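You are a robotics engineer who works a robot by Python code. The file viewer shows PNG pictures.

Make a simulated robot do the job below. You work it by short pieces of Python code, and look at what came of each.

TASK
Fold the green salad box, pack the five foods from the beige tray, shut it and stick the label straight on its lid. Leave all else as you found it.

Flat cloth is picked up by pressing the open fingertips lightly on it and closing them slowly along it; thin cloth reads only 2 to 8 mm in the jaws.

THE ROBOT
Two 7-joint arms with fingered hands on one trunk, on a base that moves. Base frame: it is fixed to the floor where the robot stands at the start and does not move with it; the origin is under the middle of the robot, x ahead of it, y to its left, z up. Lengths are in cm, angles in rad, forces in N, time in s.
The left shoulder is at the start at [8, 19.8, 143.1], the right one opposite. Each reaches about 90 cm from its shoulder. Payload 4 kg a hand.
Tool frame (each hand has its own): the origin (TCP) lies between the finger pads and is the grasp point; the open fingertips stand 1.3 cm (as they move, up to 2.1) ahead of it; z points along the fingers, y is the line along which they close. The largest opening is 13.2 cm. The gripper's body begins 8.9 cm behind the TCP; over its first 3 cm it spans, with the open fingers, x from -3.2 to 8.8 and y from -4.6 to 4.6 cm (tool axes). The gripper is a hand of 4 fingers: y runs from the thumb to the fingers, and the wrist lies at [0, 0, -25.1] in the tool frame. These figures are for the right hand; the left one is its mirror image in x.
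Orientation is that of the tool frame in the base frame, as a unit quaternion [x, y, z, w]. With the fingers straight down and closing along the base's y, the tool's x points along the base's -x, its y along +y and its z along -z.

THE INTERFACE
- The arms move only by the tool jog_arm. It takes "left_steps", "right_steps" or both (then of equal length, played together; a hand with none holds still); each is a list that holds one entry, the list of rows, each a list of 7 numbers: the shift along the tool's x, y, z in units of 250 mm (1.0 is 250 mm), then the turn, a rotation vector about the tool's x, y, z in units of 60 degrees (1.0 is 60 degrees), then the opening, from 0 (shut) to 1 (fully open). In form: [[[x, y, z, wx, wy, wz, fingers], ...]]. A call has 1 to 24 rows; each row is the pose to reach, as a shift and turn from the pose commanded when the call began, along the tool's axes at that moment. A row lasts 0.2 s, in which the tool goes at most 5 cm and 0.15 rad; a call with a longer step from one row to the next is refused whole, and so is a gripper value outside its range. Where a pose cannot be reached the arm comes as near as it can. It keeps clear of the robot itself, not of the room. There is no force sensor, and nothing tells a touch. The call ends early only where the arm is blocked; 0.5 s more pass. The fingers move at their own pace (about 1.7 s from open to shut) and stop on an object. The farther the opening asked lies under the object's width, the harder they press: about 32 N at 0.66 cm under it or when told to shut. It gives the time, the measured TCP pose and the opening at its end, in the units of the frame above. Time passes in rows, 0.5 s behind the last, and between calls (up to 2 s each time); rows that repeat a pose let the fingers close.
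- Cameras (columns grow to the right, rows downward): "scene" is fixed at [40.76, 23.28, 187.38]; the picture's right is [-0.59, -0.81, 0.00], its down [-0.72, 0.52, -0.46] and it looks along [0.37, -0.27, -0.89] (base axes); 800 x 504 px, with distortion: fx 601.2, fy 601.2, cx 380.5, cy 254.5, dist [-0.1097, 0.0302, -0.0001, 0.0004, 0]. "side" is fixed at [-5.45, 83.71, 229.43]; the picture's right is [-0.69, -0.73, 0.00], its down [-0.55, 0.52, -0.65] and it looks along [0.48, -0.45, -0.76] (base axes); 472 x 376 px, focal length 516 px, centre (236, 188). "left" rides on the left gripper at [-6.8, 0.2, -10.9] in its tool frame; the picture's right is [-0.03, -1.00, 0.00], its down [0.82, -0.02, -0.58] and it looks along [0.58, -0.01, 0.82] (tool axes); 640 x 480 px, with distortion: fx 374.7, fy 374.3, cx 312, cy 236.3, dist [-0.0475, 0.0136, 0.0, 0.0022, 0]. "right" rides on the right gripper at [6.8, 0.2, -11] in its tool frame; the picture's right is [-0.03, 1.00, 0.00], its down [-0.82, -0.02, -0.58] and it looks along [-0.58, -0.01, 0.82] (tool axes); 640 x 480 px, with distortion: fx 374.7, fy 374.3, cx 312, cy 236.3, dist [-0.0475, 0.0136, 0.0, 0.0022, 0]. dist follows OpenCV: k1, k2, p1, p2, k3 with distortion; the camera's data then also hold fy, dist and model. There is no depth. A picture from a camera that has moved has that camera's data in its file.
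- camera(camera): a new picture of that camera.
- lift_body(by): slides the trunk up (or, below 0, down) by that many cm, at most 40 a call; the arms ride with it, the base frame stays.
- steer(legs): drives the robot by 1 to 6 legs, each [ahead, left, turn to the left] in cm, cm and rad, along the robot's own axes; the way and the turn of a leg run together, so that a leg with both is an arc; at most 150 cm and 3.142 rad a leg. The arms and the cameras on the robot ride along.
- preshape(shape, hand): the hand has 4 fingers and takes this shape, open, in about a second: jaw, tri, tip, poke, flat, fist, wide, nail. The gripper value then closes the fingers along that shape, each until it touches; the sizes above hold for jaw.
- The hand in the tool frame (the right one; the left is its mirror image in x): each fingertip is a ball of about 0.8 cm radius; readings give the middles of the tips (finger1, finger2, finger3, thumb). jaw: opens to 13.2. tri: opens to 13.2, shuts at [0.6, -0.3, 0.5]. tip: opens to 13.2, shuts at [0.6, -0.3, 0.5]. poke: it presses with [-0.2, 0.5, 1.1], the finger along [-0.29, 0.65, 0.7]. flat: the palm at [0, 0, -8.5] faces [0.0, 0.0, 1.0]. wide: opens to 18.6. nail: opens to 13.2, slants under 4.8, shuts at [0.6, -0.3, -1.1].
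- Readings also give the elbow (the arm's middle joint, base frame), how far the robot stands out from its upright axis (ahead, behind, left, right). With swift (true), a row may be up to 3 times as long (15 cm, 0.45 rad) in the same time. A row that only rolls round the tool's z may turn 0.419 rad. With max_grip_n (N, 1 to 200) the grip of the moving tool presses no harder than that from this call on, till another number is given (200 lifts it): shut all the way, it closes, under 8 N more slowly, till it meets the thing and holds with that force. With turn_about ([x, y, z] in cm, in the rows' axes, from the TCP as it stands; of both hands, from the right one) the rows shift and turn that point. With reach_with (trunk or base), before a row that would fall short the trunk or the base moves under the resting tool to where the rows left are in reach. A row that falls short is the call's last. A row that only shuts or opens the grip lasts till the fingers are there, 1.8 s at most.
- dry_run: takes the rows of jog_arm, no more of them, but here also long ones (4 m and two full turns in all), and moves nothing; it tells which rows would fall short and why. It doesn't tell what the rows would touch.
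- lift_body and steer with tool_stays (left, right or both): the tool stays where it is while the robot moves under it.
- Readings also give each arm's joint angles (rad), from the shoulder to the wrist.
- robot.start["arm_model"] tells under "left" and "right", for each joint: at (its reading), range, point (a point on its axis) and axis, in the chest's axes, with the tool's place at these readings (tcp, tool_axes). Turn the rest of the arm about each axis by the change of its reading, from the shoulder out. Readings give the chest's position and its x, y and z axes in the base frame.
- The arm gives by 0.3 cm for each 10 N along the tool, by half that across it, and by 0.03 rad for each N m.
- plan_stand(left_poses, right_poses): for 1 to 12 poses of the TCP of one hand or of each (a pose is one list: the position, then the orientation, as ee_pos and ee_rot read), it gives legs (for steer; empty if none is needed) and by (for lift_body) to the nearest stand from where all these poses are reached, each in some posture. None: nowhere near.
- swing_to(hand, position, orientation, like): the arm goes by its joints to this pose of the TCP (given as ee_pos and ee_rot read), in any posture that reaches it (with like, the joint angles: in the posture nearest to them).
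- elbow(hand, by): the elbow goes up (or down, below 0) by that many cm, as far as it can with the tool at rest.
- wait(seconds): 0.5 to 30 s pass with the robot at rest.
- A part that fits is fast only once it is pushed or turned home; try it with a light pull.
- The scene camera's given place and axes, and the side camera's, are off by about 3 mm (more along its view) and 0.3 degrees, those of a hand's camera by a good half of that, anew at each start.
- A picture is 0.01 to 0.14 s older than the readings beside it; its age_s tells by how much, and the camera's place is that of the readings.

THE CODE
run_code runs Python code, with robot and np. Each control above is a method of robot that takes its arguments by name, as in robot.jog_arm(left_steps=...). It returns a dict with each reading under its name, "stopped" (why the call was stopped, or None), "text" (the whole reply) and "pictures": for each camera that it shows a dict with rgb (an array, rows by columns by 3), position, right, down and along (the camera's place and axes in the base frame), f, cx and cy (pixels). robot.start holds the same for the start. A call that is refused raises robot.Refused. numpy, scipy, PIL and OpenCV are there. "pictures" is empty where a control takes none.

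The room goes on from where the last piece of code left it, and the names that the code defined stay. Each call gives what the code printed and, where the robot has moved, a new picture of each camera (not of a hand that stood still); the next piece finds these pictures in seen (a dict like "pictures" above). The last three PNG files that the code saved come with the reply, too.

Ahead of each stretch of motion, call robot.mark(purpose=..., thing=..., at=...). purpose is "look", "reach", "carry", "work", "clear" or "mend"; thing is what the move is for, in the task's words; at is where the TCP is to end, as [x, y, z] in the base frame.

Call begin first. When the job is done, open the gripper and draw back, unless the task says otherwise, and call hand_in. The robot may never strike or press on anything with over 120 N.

Request:
begin()

```text
The code runs in /workdir/runs/start0.
clock: 0.0
left_ee_pos: [37.1, 11.42, 97.81]
left_ee_rot: [0.0, 1.0, 0.0, -0.001]
left_gripper_width: 13.22
left_shape: jaw
left_fingertips: [[-1.81, 7.36, 0.51], [1.74, 7.39, 0.52], [1.74, -7.42, 0.45], [-1.89, -7.34, 0.5]]
left_joint angles: [-0.279, -0.599, 1.005, 1.538, 2.133, 2.531, -2.3]
left_elbow: [8.61, 19.26, 115.09]
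right_ee_pos: [37.14, -26.89, 102.35]
right_ee_rot: [0.0, 1.0, 0.0, -0.001]
right_gripper_width: 13.19
right_shape: jaw
right_fingertips: [[1.73, 7.39, 0.52], [-1.77, 7.44, 0.48], [-1.84, -7.41, 0.49], [1.75, -7.48, 0.48]]
right_joint angles: [0.239, -0.675, 1.201, 1.508, 1.939, 2.759, 0.129]
right_elbow: [8.93, -20.06, 117.05]
trunk travel left (down, up): [-84.0, 0.0]
robot x, y, heading: [-0.0, -0.18, 0.003]
stands out: [46.6, 27.5, 29.1, 35.2]
chest position: [0.12, -0.08, 142.99]
chest axes: [[1.0, 0.0, -0.001], [0.0, 1.0, 0.0003], [0.001, -0.0003, 1.0]]
at 0 s; pictures: scene, right, left, side
```

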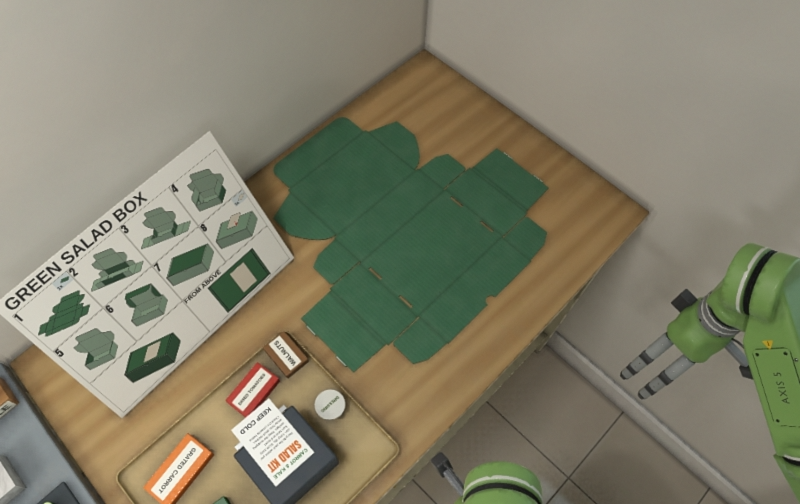

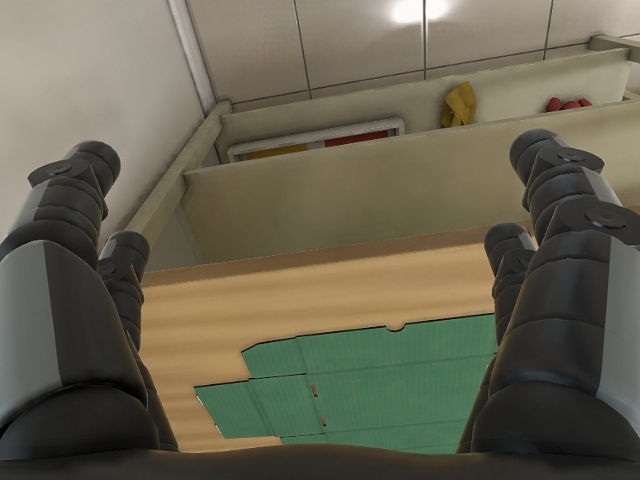

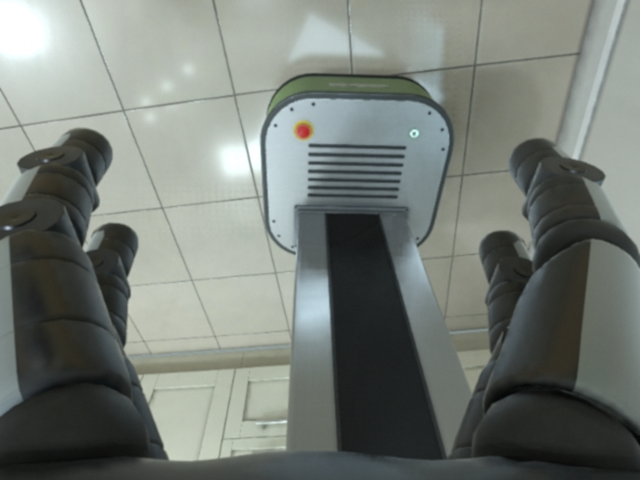

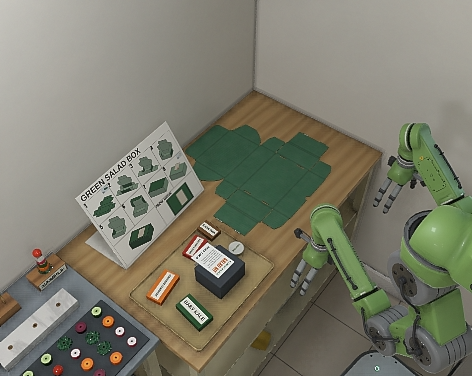

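```python
from PIL import Image
import cv2, json
S=robot.start
print(S.keys())
for k,v in S['pictures'].items():
    print(k,{a:(b if a!='rgb' else b.shape) for a,b in v.items()})
print(S['arm_model'])
def crop(p,box,s,name):
    im=Image.fromarray(p['rgb'] if isinstance(p,dict) else p).crop(box)
    im=im.resize((int(im.width*s),int(im.height*s)),Image.LANCZOS); im.save(name)
sc=S['pictures']['scene']
crop(sc,(0,120,310,430),4,'a.png')
crop(sc,(250,90,570,390),4,'b.png')
crop(S['pictures']['side'],(60,100,340,370),4,'c.png')
```

```text
dict_keys(['stopped', 'text', 'clock', 'left_ee_pos', 'left_ee_rot', 'left_gripper_width', 'left_shape', 'left_fingertips', 'left_joint angles', 'left_elbow', 'right_ee_pos', 'right_ee_rot', 'right_gripper_width', 'right_shape', 'right_fingertips', 'right_joint angles', 'right_elbow', 'trunk travel left (down, up)', 'robot x, y, heading', 'stands out', 'chest position', 'chest axes', 'pictures', 'arm_model'])
scene {'position': array([ 40.76,  23.28, 187.38]), 'right': array([-0.5883, -0.8086,  0.    ]), 'down': array([-0.7184,  0.5227, -0.459 ]), 'along': array([ 0.3712, -0.27  , -0.8884]), 'f': 601.2, 'cx': 380.5, 'cy': 254.5, 'fy': 601.2, 'dist': array([-1.097e-01,  3.020e-02, -1.000e-04,  4.000e-04,  0.000e+00]), 'model': 'radial', 'age_s': 0.029, 'rgb': (504, 800, 3)}
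right {'position': array([ 30.47, -26.7 , 113.29]), 'right': array([ 2.630e-02,  9.997e-01, -1.000e-04]), 'down': array([ 0.8168, -0.0214,  0.5764]), 'along': array([ 0.5762, -0.0153, -0.8171]), 'f': 374.7, 'cx': 312.0, 'cy': 236.3, 'fy': 374.3, 'dist': array([-0.0475,  0.0136,  0.    ,  0.0022,  0.    ]), 'model': 'radial', 'age_s': 0.027, 'rgb': (480, 640, 3)}
left {'position': array([ 43.95,  11.51, 108.72]), 'right': array([ 2.590e-02, -9.997e-01,  5.000e-04]), 'down': array([-0.8155, -0.021 ,  0.5784]), 'along': array([-0.5782, -0.0153, -0.8158]), 'f': 374.7, 'cx': 312.0, 'cy': 236.3, 'fy': 374.3, 'dist': array([-0.0475,  0.0136,  0.    ,  0.0022,  0.    ]), 'model': 'radial', 'age_s': 0.032, 'rgb': (480, 640, 3)}
side {'position': array([ -5.45,  83.71, 229.43]), 'right': array([-0.6871, -0.7266,  0.    ]), 'down': array([-0.5492,  0.5194, -0.6547]), 'along': array([ 0.4757, -0.4498, -0.7559]), 'f': 516.5, 'cx': 236.0, 'cy': 188.0, 'age_s': 0.027, 'rgb': (376, 472, 3)}
{'left': {'at': [-0.27908, -0.59882, 1.00514, 1.53746, 2.13279, 2.53143, -2.30052], 'range': [[-1.8675, 1.8675], [-1.15192, 2.16421], [-0.45379, 1.65806], [0.03491, 2.56563], [-2.86234, 2.86234], [-2.86234, 2.86234], [-3.00197, 3.00197]], 'point': [[7.84, 19.79, 10.02], [7.85, 19.79, 0.02], [-1.24, 22.39, -13.86], [8.34, 19.65, -27.86], [18.35, 16.78, -27.64], [36.91, 11.47, -20.06], [36.92, 11.46, -27.06]], 'axis': [[-0.001, 0.0003, 1.0], [-0.2754, -0.9613, 0.0], [-0.2754, -0.9613, 0.0], [-0.2754, -0.9613, 0.0], [-0.8948, 0.2564, -0.3655], [-0.5779, 0.6456, 0.4993], [-0.0011, 0.0004, 1.0]], 'slides': [False, False, False, False, False, False, False], 'tcp': [36.94, 11.46, -45.19], 'tool_axes': [[-1.0, 0.0, -0.0011], [0.0, 1.0, -0.0004], [0.0011, -0.0004, -1.0]]}, 'right': {'at': [0.23928, -0.67457,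 1.20009, 1.50762, 1.93941, 2.76024, 0.12933], 'range': [[-1.8675, 1.8675], [-1.15192, 2.16421], [-0.45379, 1.65806], [0.03491, 2.56563], [-2.86234, 2.86234], [-2.86234, 2.86234], [-3.00197, 3.00197]], 'point': [[7.84, -19.71, 10.03], [7.85, -19.72, 0.03], [-2.33, -17.23, -13.1], [8.9, -19.97, -25.81], [18.95, -22.42, -24.67], [36.98, -26.82, -15.39], [36.99, -26.83, -22.39]], 'axis': [[0.001, -0.0003, -1.0], [-0.237, -0.9715, 0.0], [-0.237, -0.9715, 0.0], [-0.237, -0.9715, 0.0], [0.869, -0.212, 0.447], [0.8594, 0.1114, -0.499], [0.0014, -0.0002, -1.0]], 'slides': [False, False, False, False, False, False, False], 'tcp': [37.02, -26.83, -40.53], 'tool_axes': [[-1.0, 0.0001, -0.0014], [0.0001, 1.0, -0.0002], [0.0014, -0.0002, -1.0]]}}
at 0 s; pictures: a.png, b.png, c.png
```

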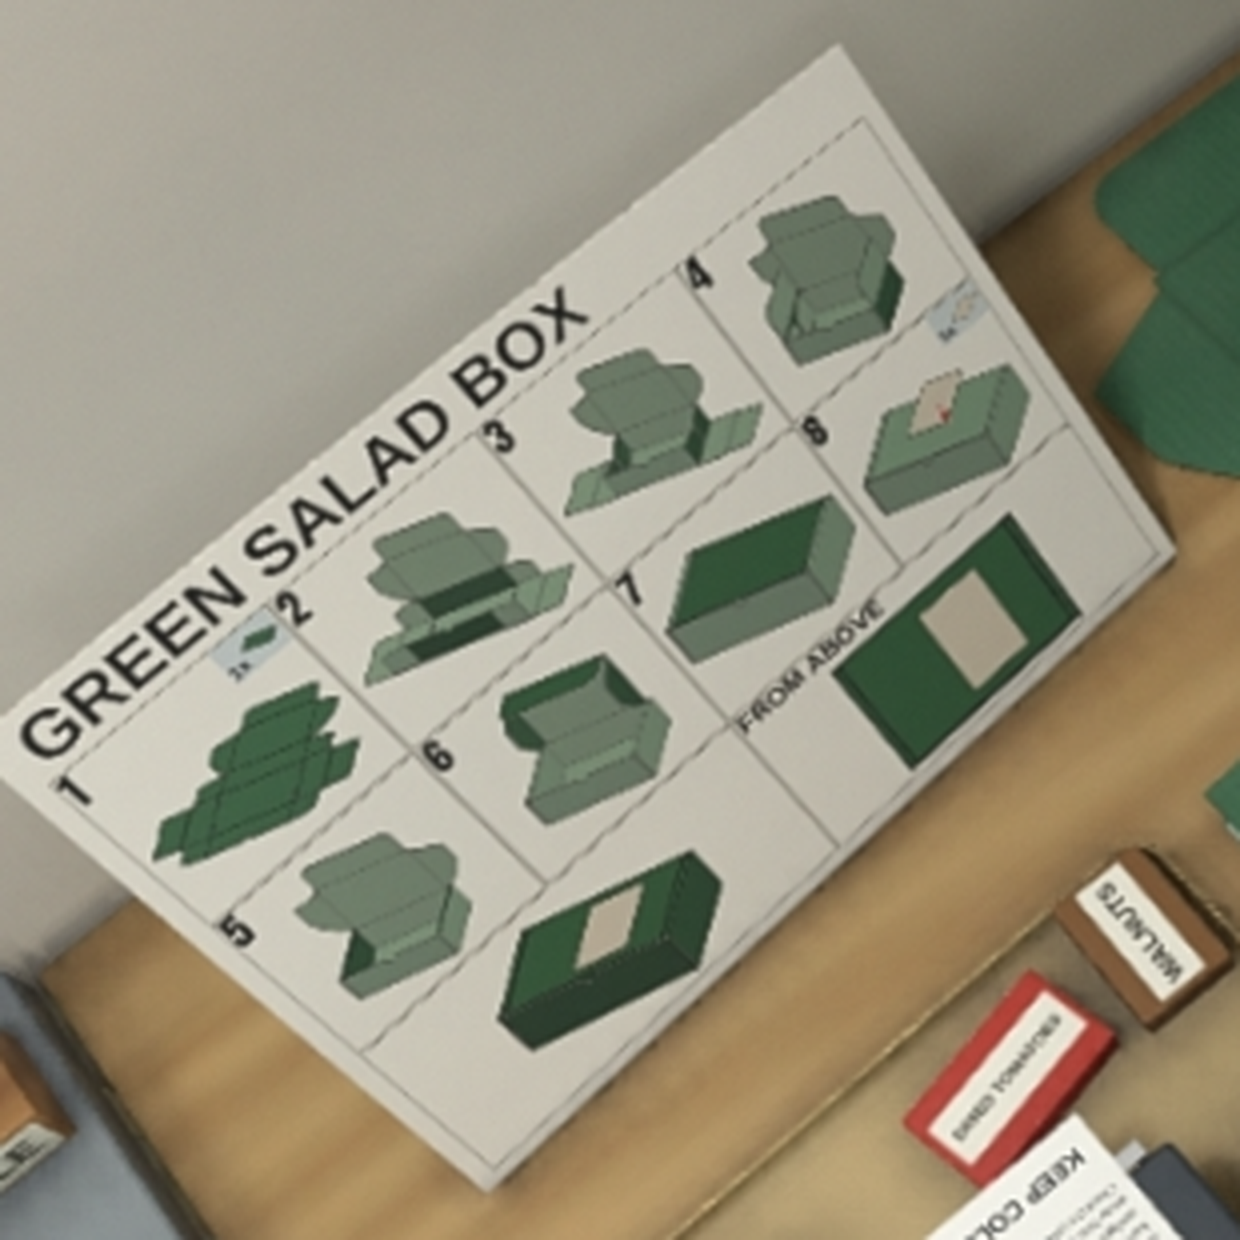

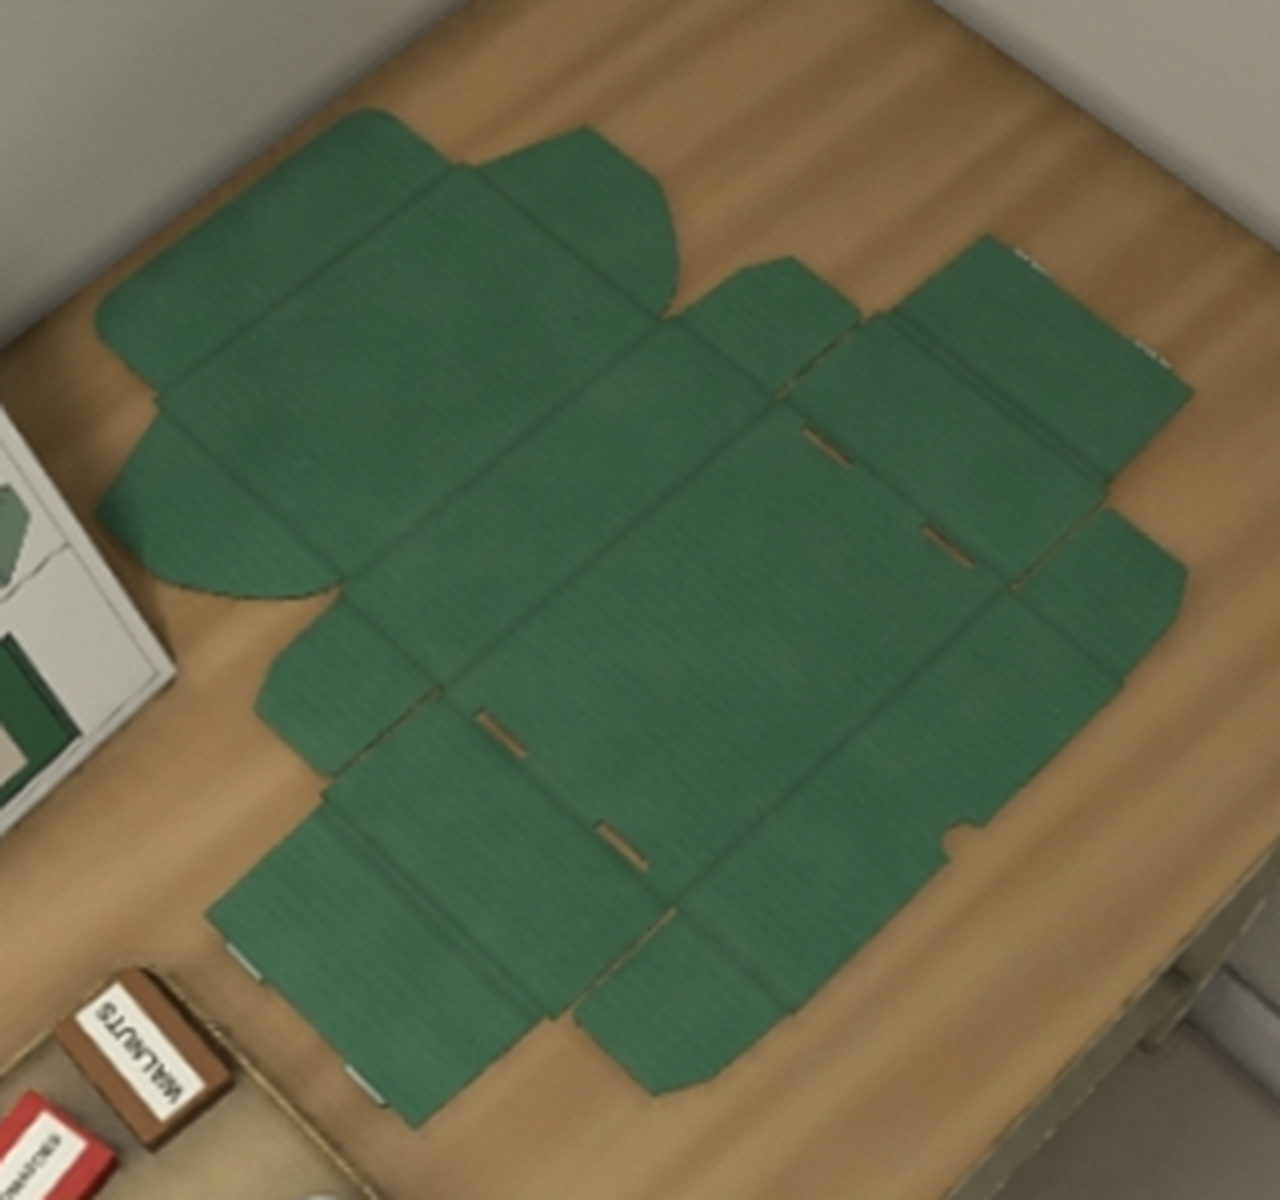

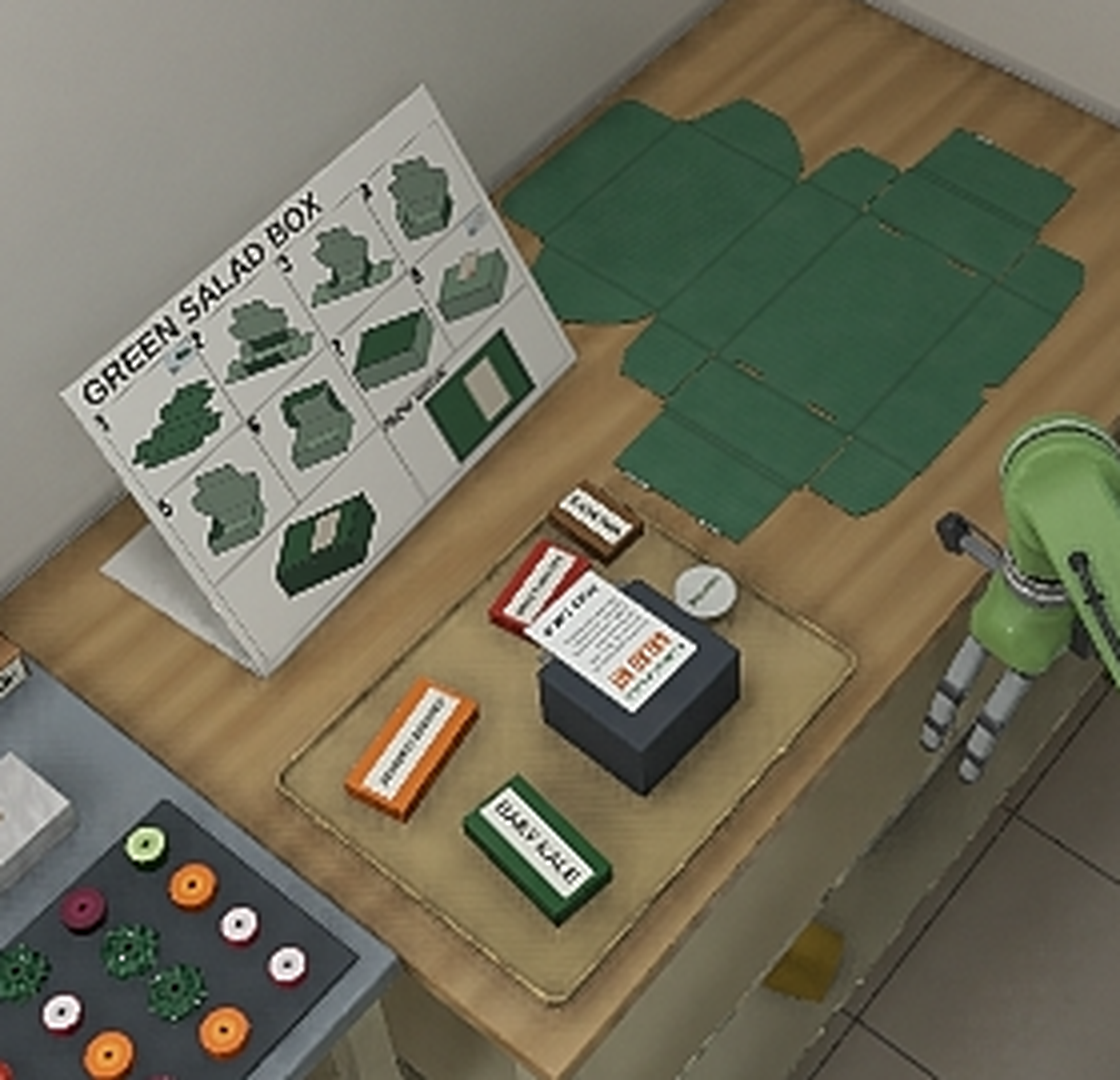

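```python
from scipy.spatial.transform import Rotation as Rot
def K(p): return np.array([[p['f'],0,p['cx']],[0,p.get('fy',p['f']),p['cy']],[0,0,1.]])
def Dd(p): return np.array(p.get('dist',np.zeros(5)),float)
def RM(p):
    M=np.array([p['right'],p['down'],p['along']],float)
    U,_,V=np.linalg.svd(M); return U@V
def ray(p,uv):
    n=cv2.undistortPointsIter(np.array([[uv]],float),K(p),Dd(p),None,None,(3,50,1e-9))[0,0]
    d=RM(p).T@np.array([n[0],n[1],1.]); return d/np.linalg.norm(d)
def onz(p,uv,z):
    d=ray(p,uv); o=np.array(p['position']); return o+d*(z-o[2])/d[2]
def proj(p,X):
    X=np.atleast_2d(np.array(X,float)); Xc=(X-np.array(p['position']))@RM(p).T
    uv,_=cv2.projectPoints(Xc,np.zeros(3),np.zeros(3),K(p),Dd(p)); return uv[:,0]
def tri(*obs):
    A=np.zeros((3,3));b=np.zeros(3)
    for p,uv in obs:
        d=ray(p,uv);M=np.eye(3)-np.outer(d,d);A+=M;b+=M@np.array(p['position'])
    X=np.linalg.solve(A,b)
    return X,[np.round(proj(p,X)[0]-uv,1) for p,uv in obs]
def grab(cam,n=6):
    ps=[robot.camera(camera=cam)['pictures'][cam] for i in range(n)]
    p=dict(ps[-1]); p['rgb']=np.mean([q['rgb'].astype(float) for q in ps],0).round().astype(np.uint8); return p
r=robot.camera(camera='scene'); print(r['text'])
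P0={c:grab(c) for c in ['scene','side','right']}
print(robot.camera(camera='scene')['text'])
crop(P0['right'],(160,280,520,470),4,'a.png')
crop(P0['scene'],(100,320,420,504),4,'b.png')
```

```text
taken
taken
at 0 s; pictures: a.png, b.png
```

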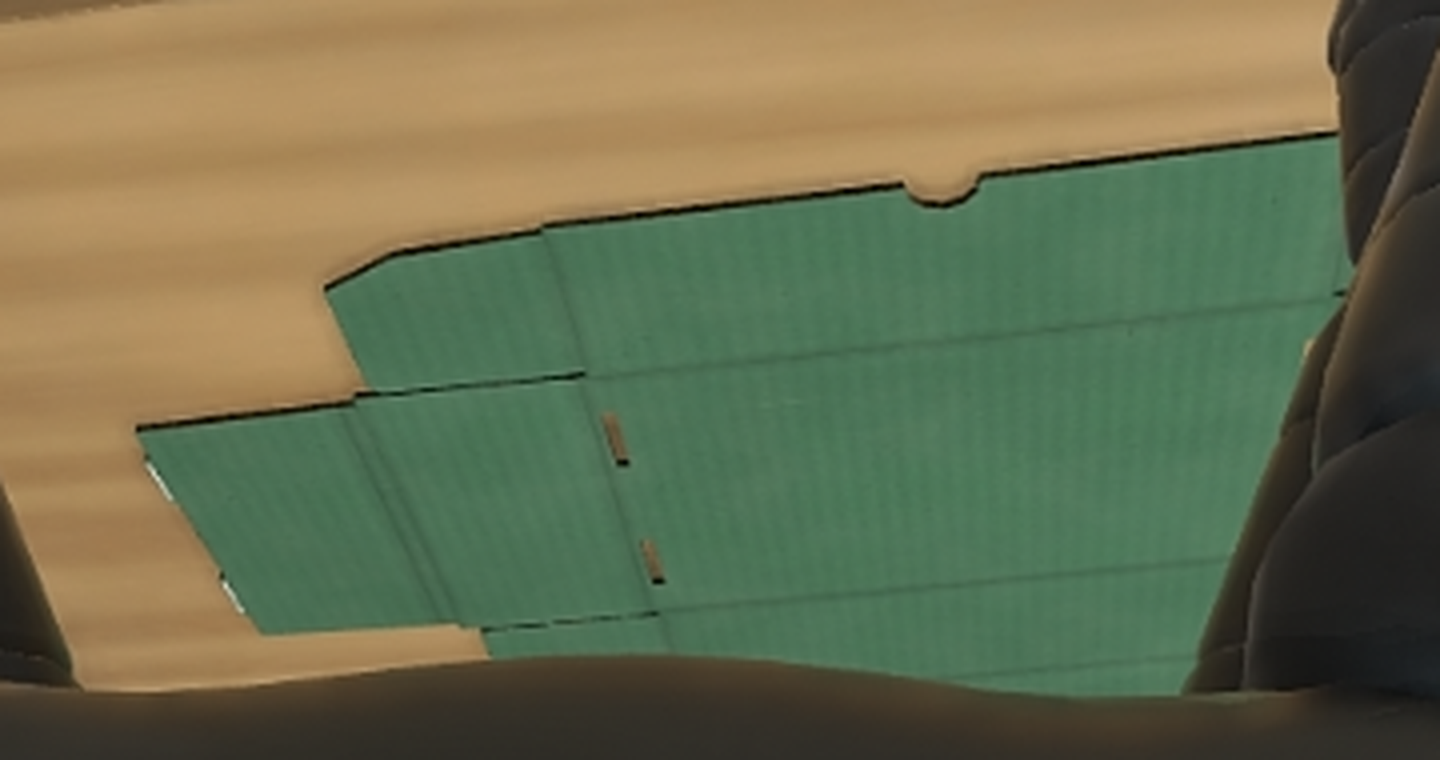

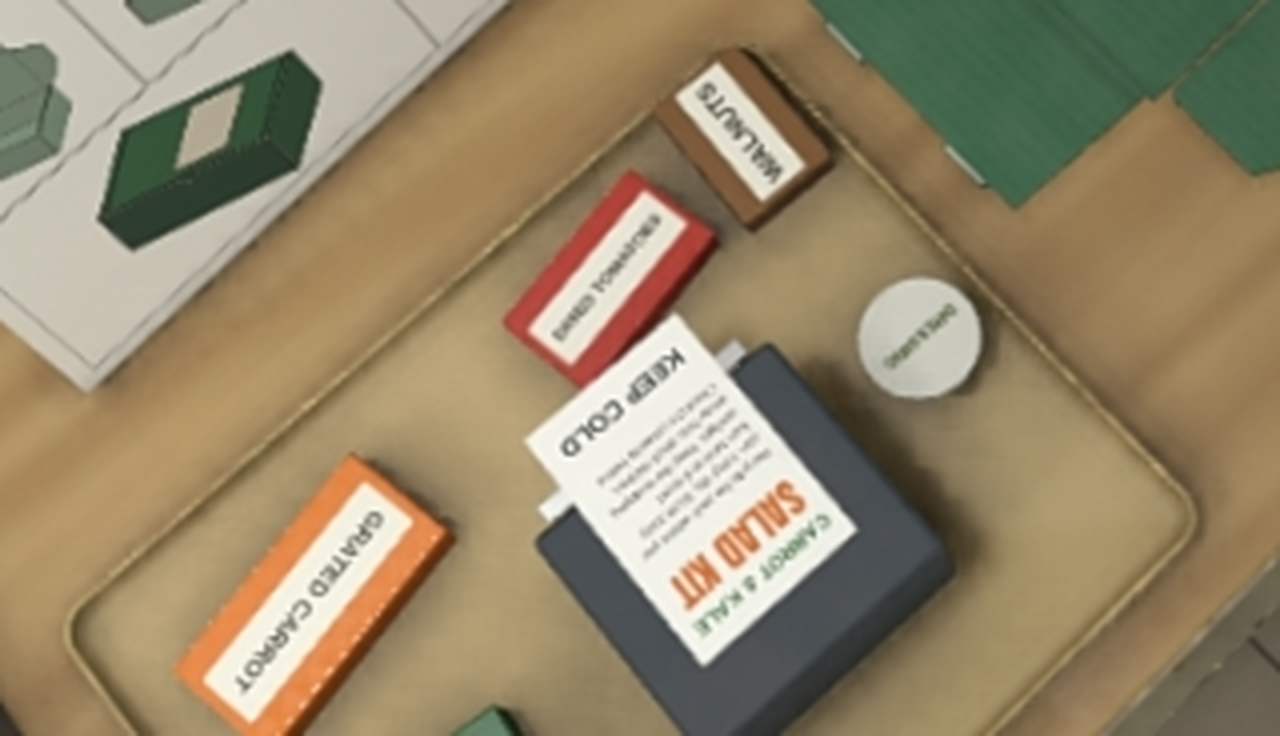

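```python
sc,sd,rc=P0['scene'],P0['side'],P0['right']
def c2(box,s): return lambda x,y: np.array([box[0]+x/s-0.5,box[1]+y/s-0.5])
fs=c2((250,90),4); fr=c2((160,280),4); fd=c2((60,100),4)
pts={'slotRF':(fs(947,546),fr(615,440),fd(961,265)),
'slotRB':(fs(827,446),fr(652,563),fd(891,229)),
'cornerRF':(fs(1194,393),fr(137,431),fd(1076,187)),
'cornerRB':(fs(987,235),fr(261,634),fd(958,128)),
'earRF':(fs(1187,572),fr(325,290),None),
'notchL':(fs(950,860),fr(981,178),None),
'notchR':(fs(985,826),fr(903,186),None),
'baseRF':(fs(1012,586),fr(586,377),None),
'baseLF':(fs(677,908),fr(1334,295),fd(850,437)),
}
for k,(a,b,c) in pts.items():
    print(k,*[np.round(v,2) for v in tri((sc,a),(rc,b))], None if c is None else np.round(tri((sc,a),(sd,c))[0],2))
```

```text
slotRF [ 76.31 -28.14  84.55] [[-1.2  2.1]
 [-2.8  2.3]] [ 76.81 -28.4   84.55]
slotRB [ 84.31 -27.    84.55] [[-1.2  2.2]
 [-2.7  2.2]] [ 85.34 -27.81  83.52]
cornerRF [ 75.86 -44.49  84.35] [[-1.9  2. ]
 [-3.9  2.2]] [ 76.08 -44.62  84.73]
cornerRB [ 89.75 -42.51  84.37] [[-1.6  1.8]
 [-2.9  1.9]] [ 90.5  -43.27  83.74]
earRF [ 68.24 -36.86  84.46] [[-1.5  2.1]
 [-3.5  2.4]] None
notchL [ 63.37 -17.38  84.72] [[-0.5  2.1]
 [-2.5  2.5]] None
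notchR [ 63.62 -19.65  84.83] [[-0.7  2.7]
 [-3.2  3.2]] None
baseRF [ 72.6  -29.06  84.72] [[-1.4  2.6]
 [-3.6  2.9]] None
baseLF [69.   -5.83 84.7 ] [[-0.3  1.7]
 [-1.8  1.9]] [70.05 -6.26 83.12]
at 0 s; pictures: none, as the robot has not moved
```

```python
def ortho(p,z,xr,yr,s=16,name=None,grid=5,frame=None):
    # up = +x, left=+y
    H=int((xr[1]-xr[0])*s);W=int((yr[1]-yr[0])*s)
    xs=xr[1]-(np.arange(H)+.5)/s; ys=yr[1]-(np.arange(W)+.5)/s
    X,Y=np.meshgrid(xs,ys,indexing='ij')
    P=np.stack([X.ravel(),Y.ravel(),np.full(X.size,z)],1)
    if frame is not None: P=frame(P)
    Xc=(P-np.array(p['position']))@RM(p).T
    x=Xc[:,0]/Xc[:,2];y=Xc[:,1]/Xc[:,2];r2=x*x+y*y;d=Dd(p)
    g=1+d[0]*r2+d[1]*r2*r2
    xd=x*g+2*d[2]*x*y+d[3]*(r2+2*x*x); yd=y*g+d[2]*(r2+2*y*y)+2*d[3]*x*y
    k=K(p);u=k[0,0]*xd+k[0,2];v=k[1,1]*yd+k[1,2]
    u[(Xc[:,2]<0.5)|(r2>2)]=-100
    im=cv2.remap(p['rgb'],u.reshape(H,W).astype(np.float32),v.reshape(H,W).astype(np.float32),cv2.INTER_CUBIC)
    if grid:
        ov=im.copy()
        for gx in np.arange(np.ceil(xr[0]/grid)*grid,xr[1],grid):
            r_=int((xr[1]-gx)*s);cv2.line(ov,(0,r_),(W,r_),(255,255,255),1);cv2.putText(im,'%g'%gx,(2,r_-2),0,.45,(255,255,0),1);cv2.putText(ov,'%g'%gx,(2,r_-2),0,.45,(255,255,0),1)
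        for gy in np.arange(np.ceil(yr[0]/grid)*grid,yr[1],grid):
            c_=int((yr[1]-gy)*s);cv2.line(ov,(c_,0),(c_,H),(255,255,255),1);cv2.putText(im,'%g'%gy,(c_+2,12),0,.45,(255,255,0),1);cv2.putText(ov,'%g'%gy,(c_+2,12),0,.45,(255,255,0),1)
        im=cv2.addWeighted(im,.75,ov,.25,0)
    if name: Image.fromarray(im).save(name)
    return im
_=ortho(sc,84.6,(50,120),(-60,20),16,'a.png')
_=ortho(sc,84.6,(45,120),(-5,65),16,'b.png')
_=ortho(sd,84.6,(45,125),(-60,65),10,'c.png')
```

```text
at 0 s; pictures: a.png, b.png, c.png
```

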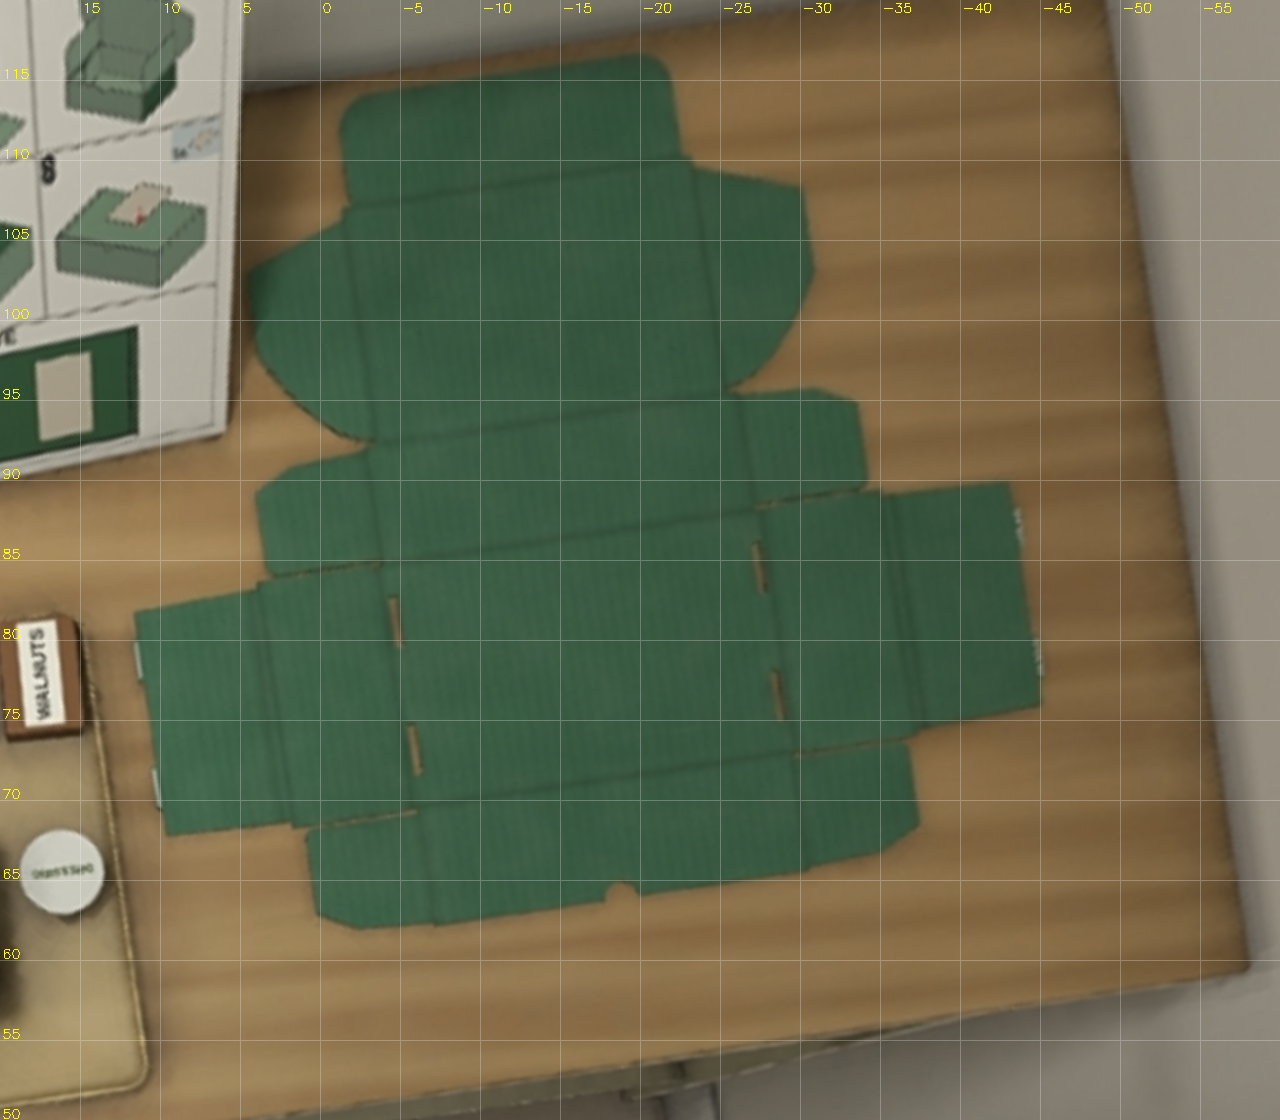

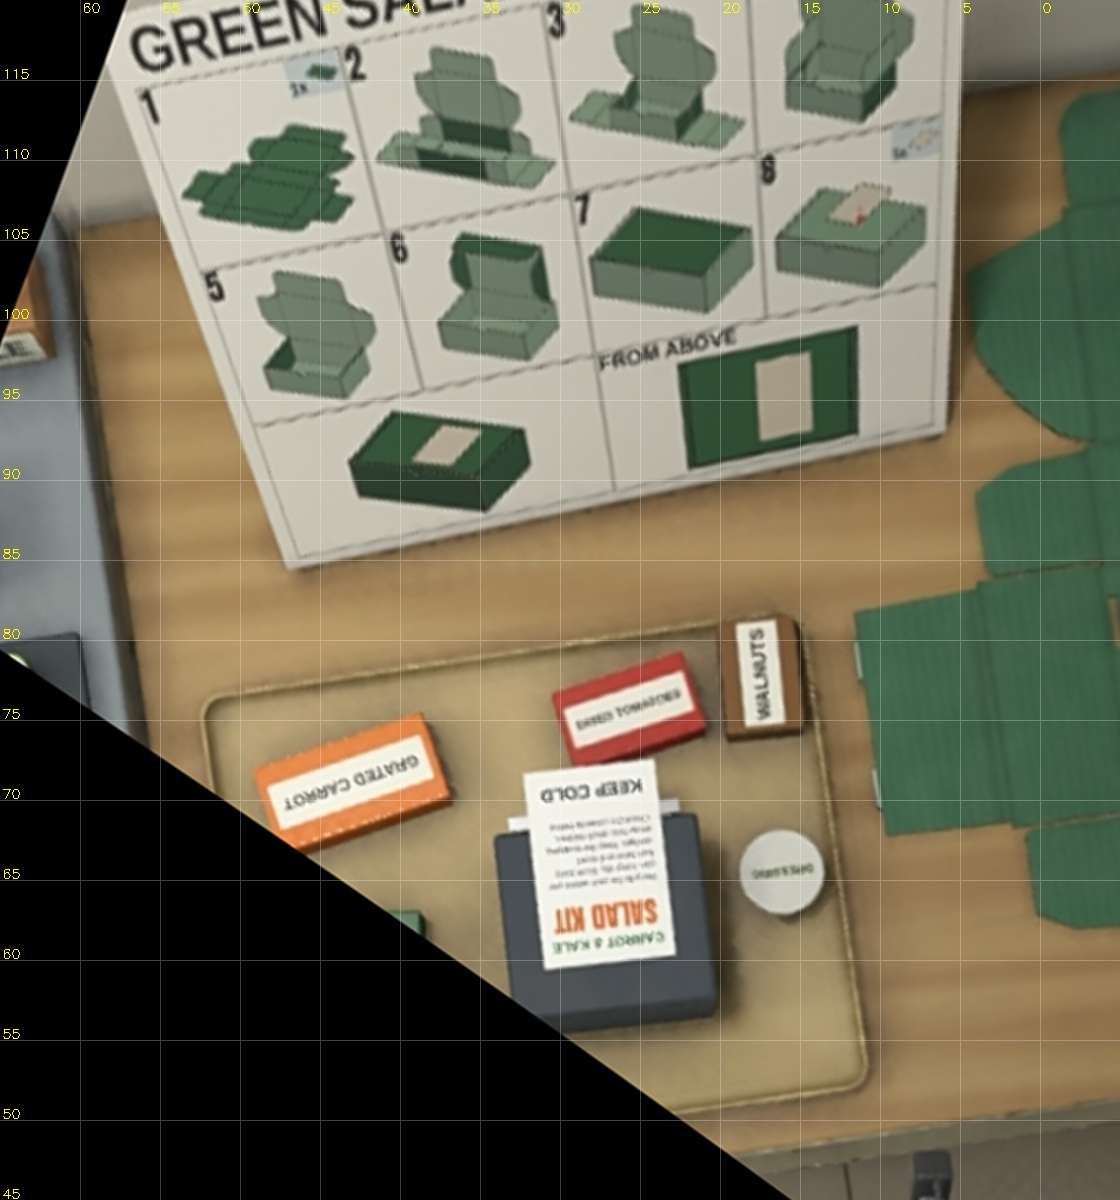

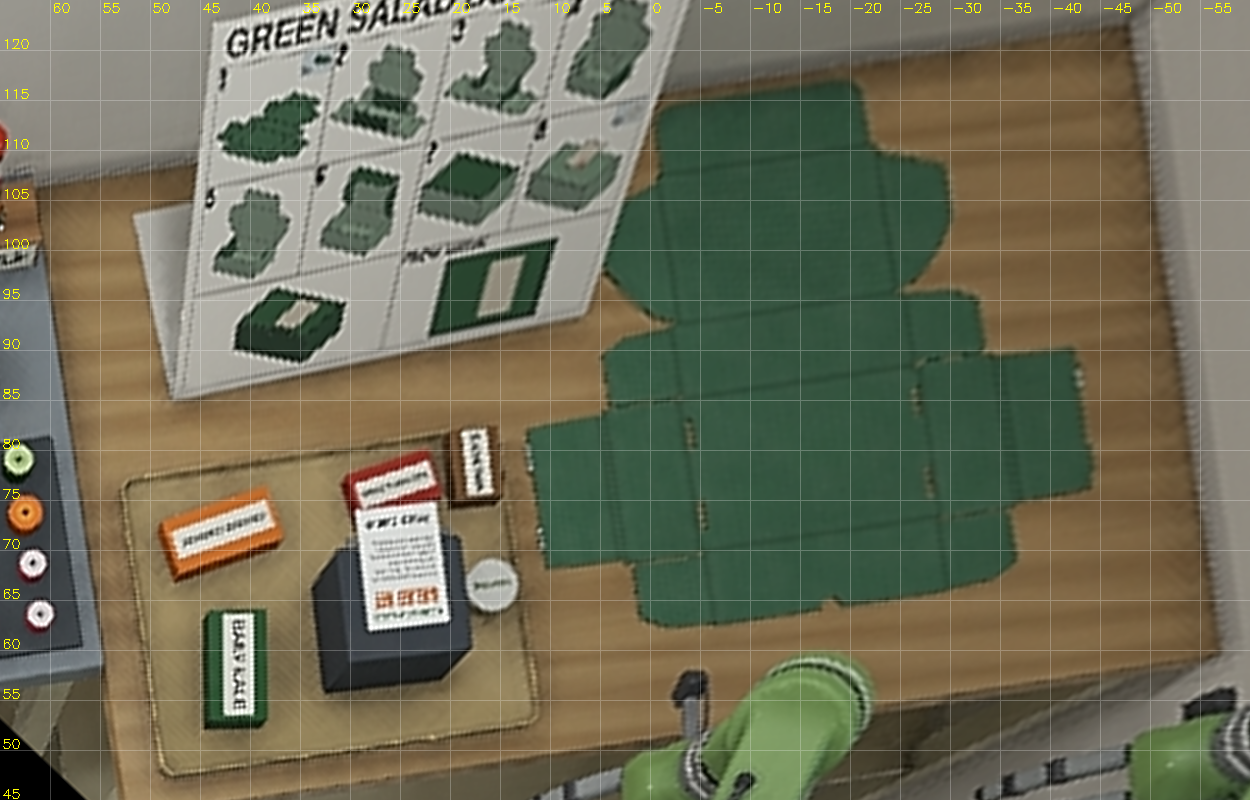

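```python
ZT=84.45
class Fr:
    def __init__(s,x,y,th,z=None): s.o=np.array([x,y,ZT if z is None else z]);s.th=th;s.R=Rot.from_euler('z',th).as_matrix()
    def __call__(s,P): return np.array(P,float)@s.R.T+s.o
    def inv(s,P): return (np.array(P,float)-s.o)@s.R
    def d(s,v): return np.array(v,float)@s.R.T
B=Fr(78.9,-16.55,np.radians(8.2))
im=ortho(sc,0.15,(-17,40),(-30,30),22,'a.png',grid=2,frame=B)
im=ortho(rc,0.15,(-17,20),(-30,30),22,'b.png',grid=2,frame=B)
# rectify the card
src=np.float32([[0-3,316],[209.5,131],[293.5,258],[122.5,417.5]])
M=cv2.getPerspectiveTransform(src,np.float32([[0,0],[1680,0],[1680,1190],[0,1190]]))
big=grab('scene',12)
Image.fromarray(cv2.warpPerspective(big['rgb'],M,(1680,1190),flags=cv2.INTER_CUBIC)).save('c.png')
```

```text
at 0 s; pictures: a.png, b.png, c.png
```

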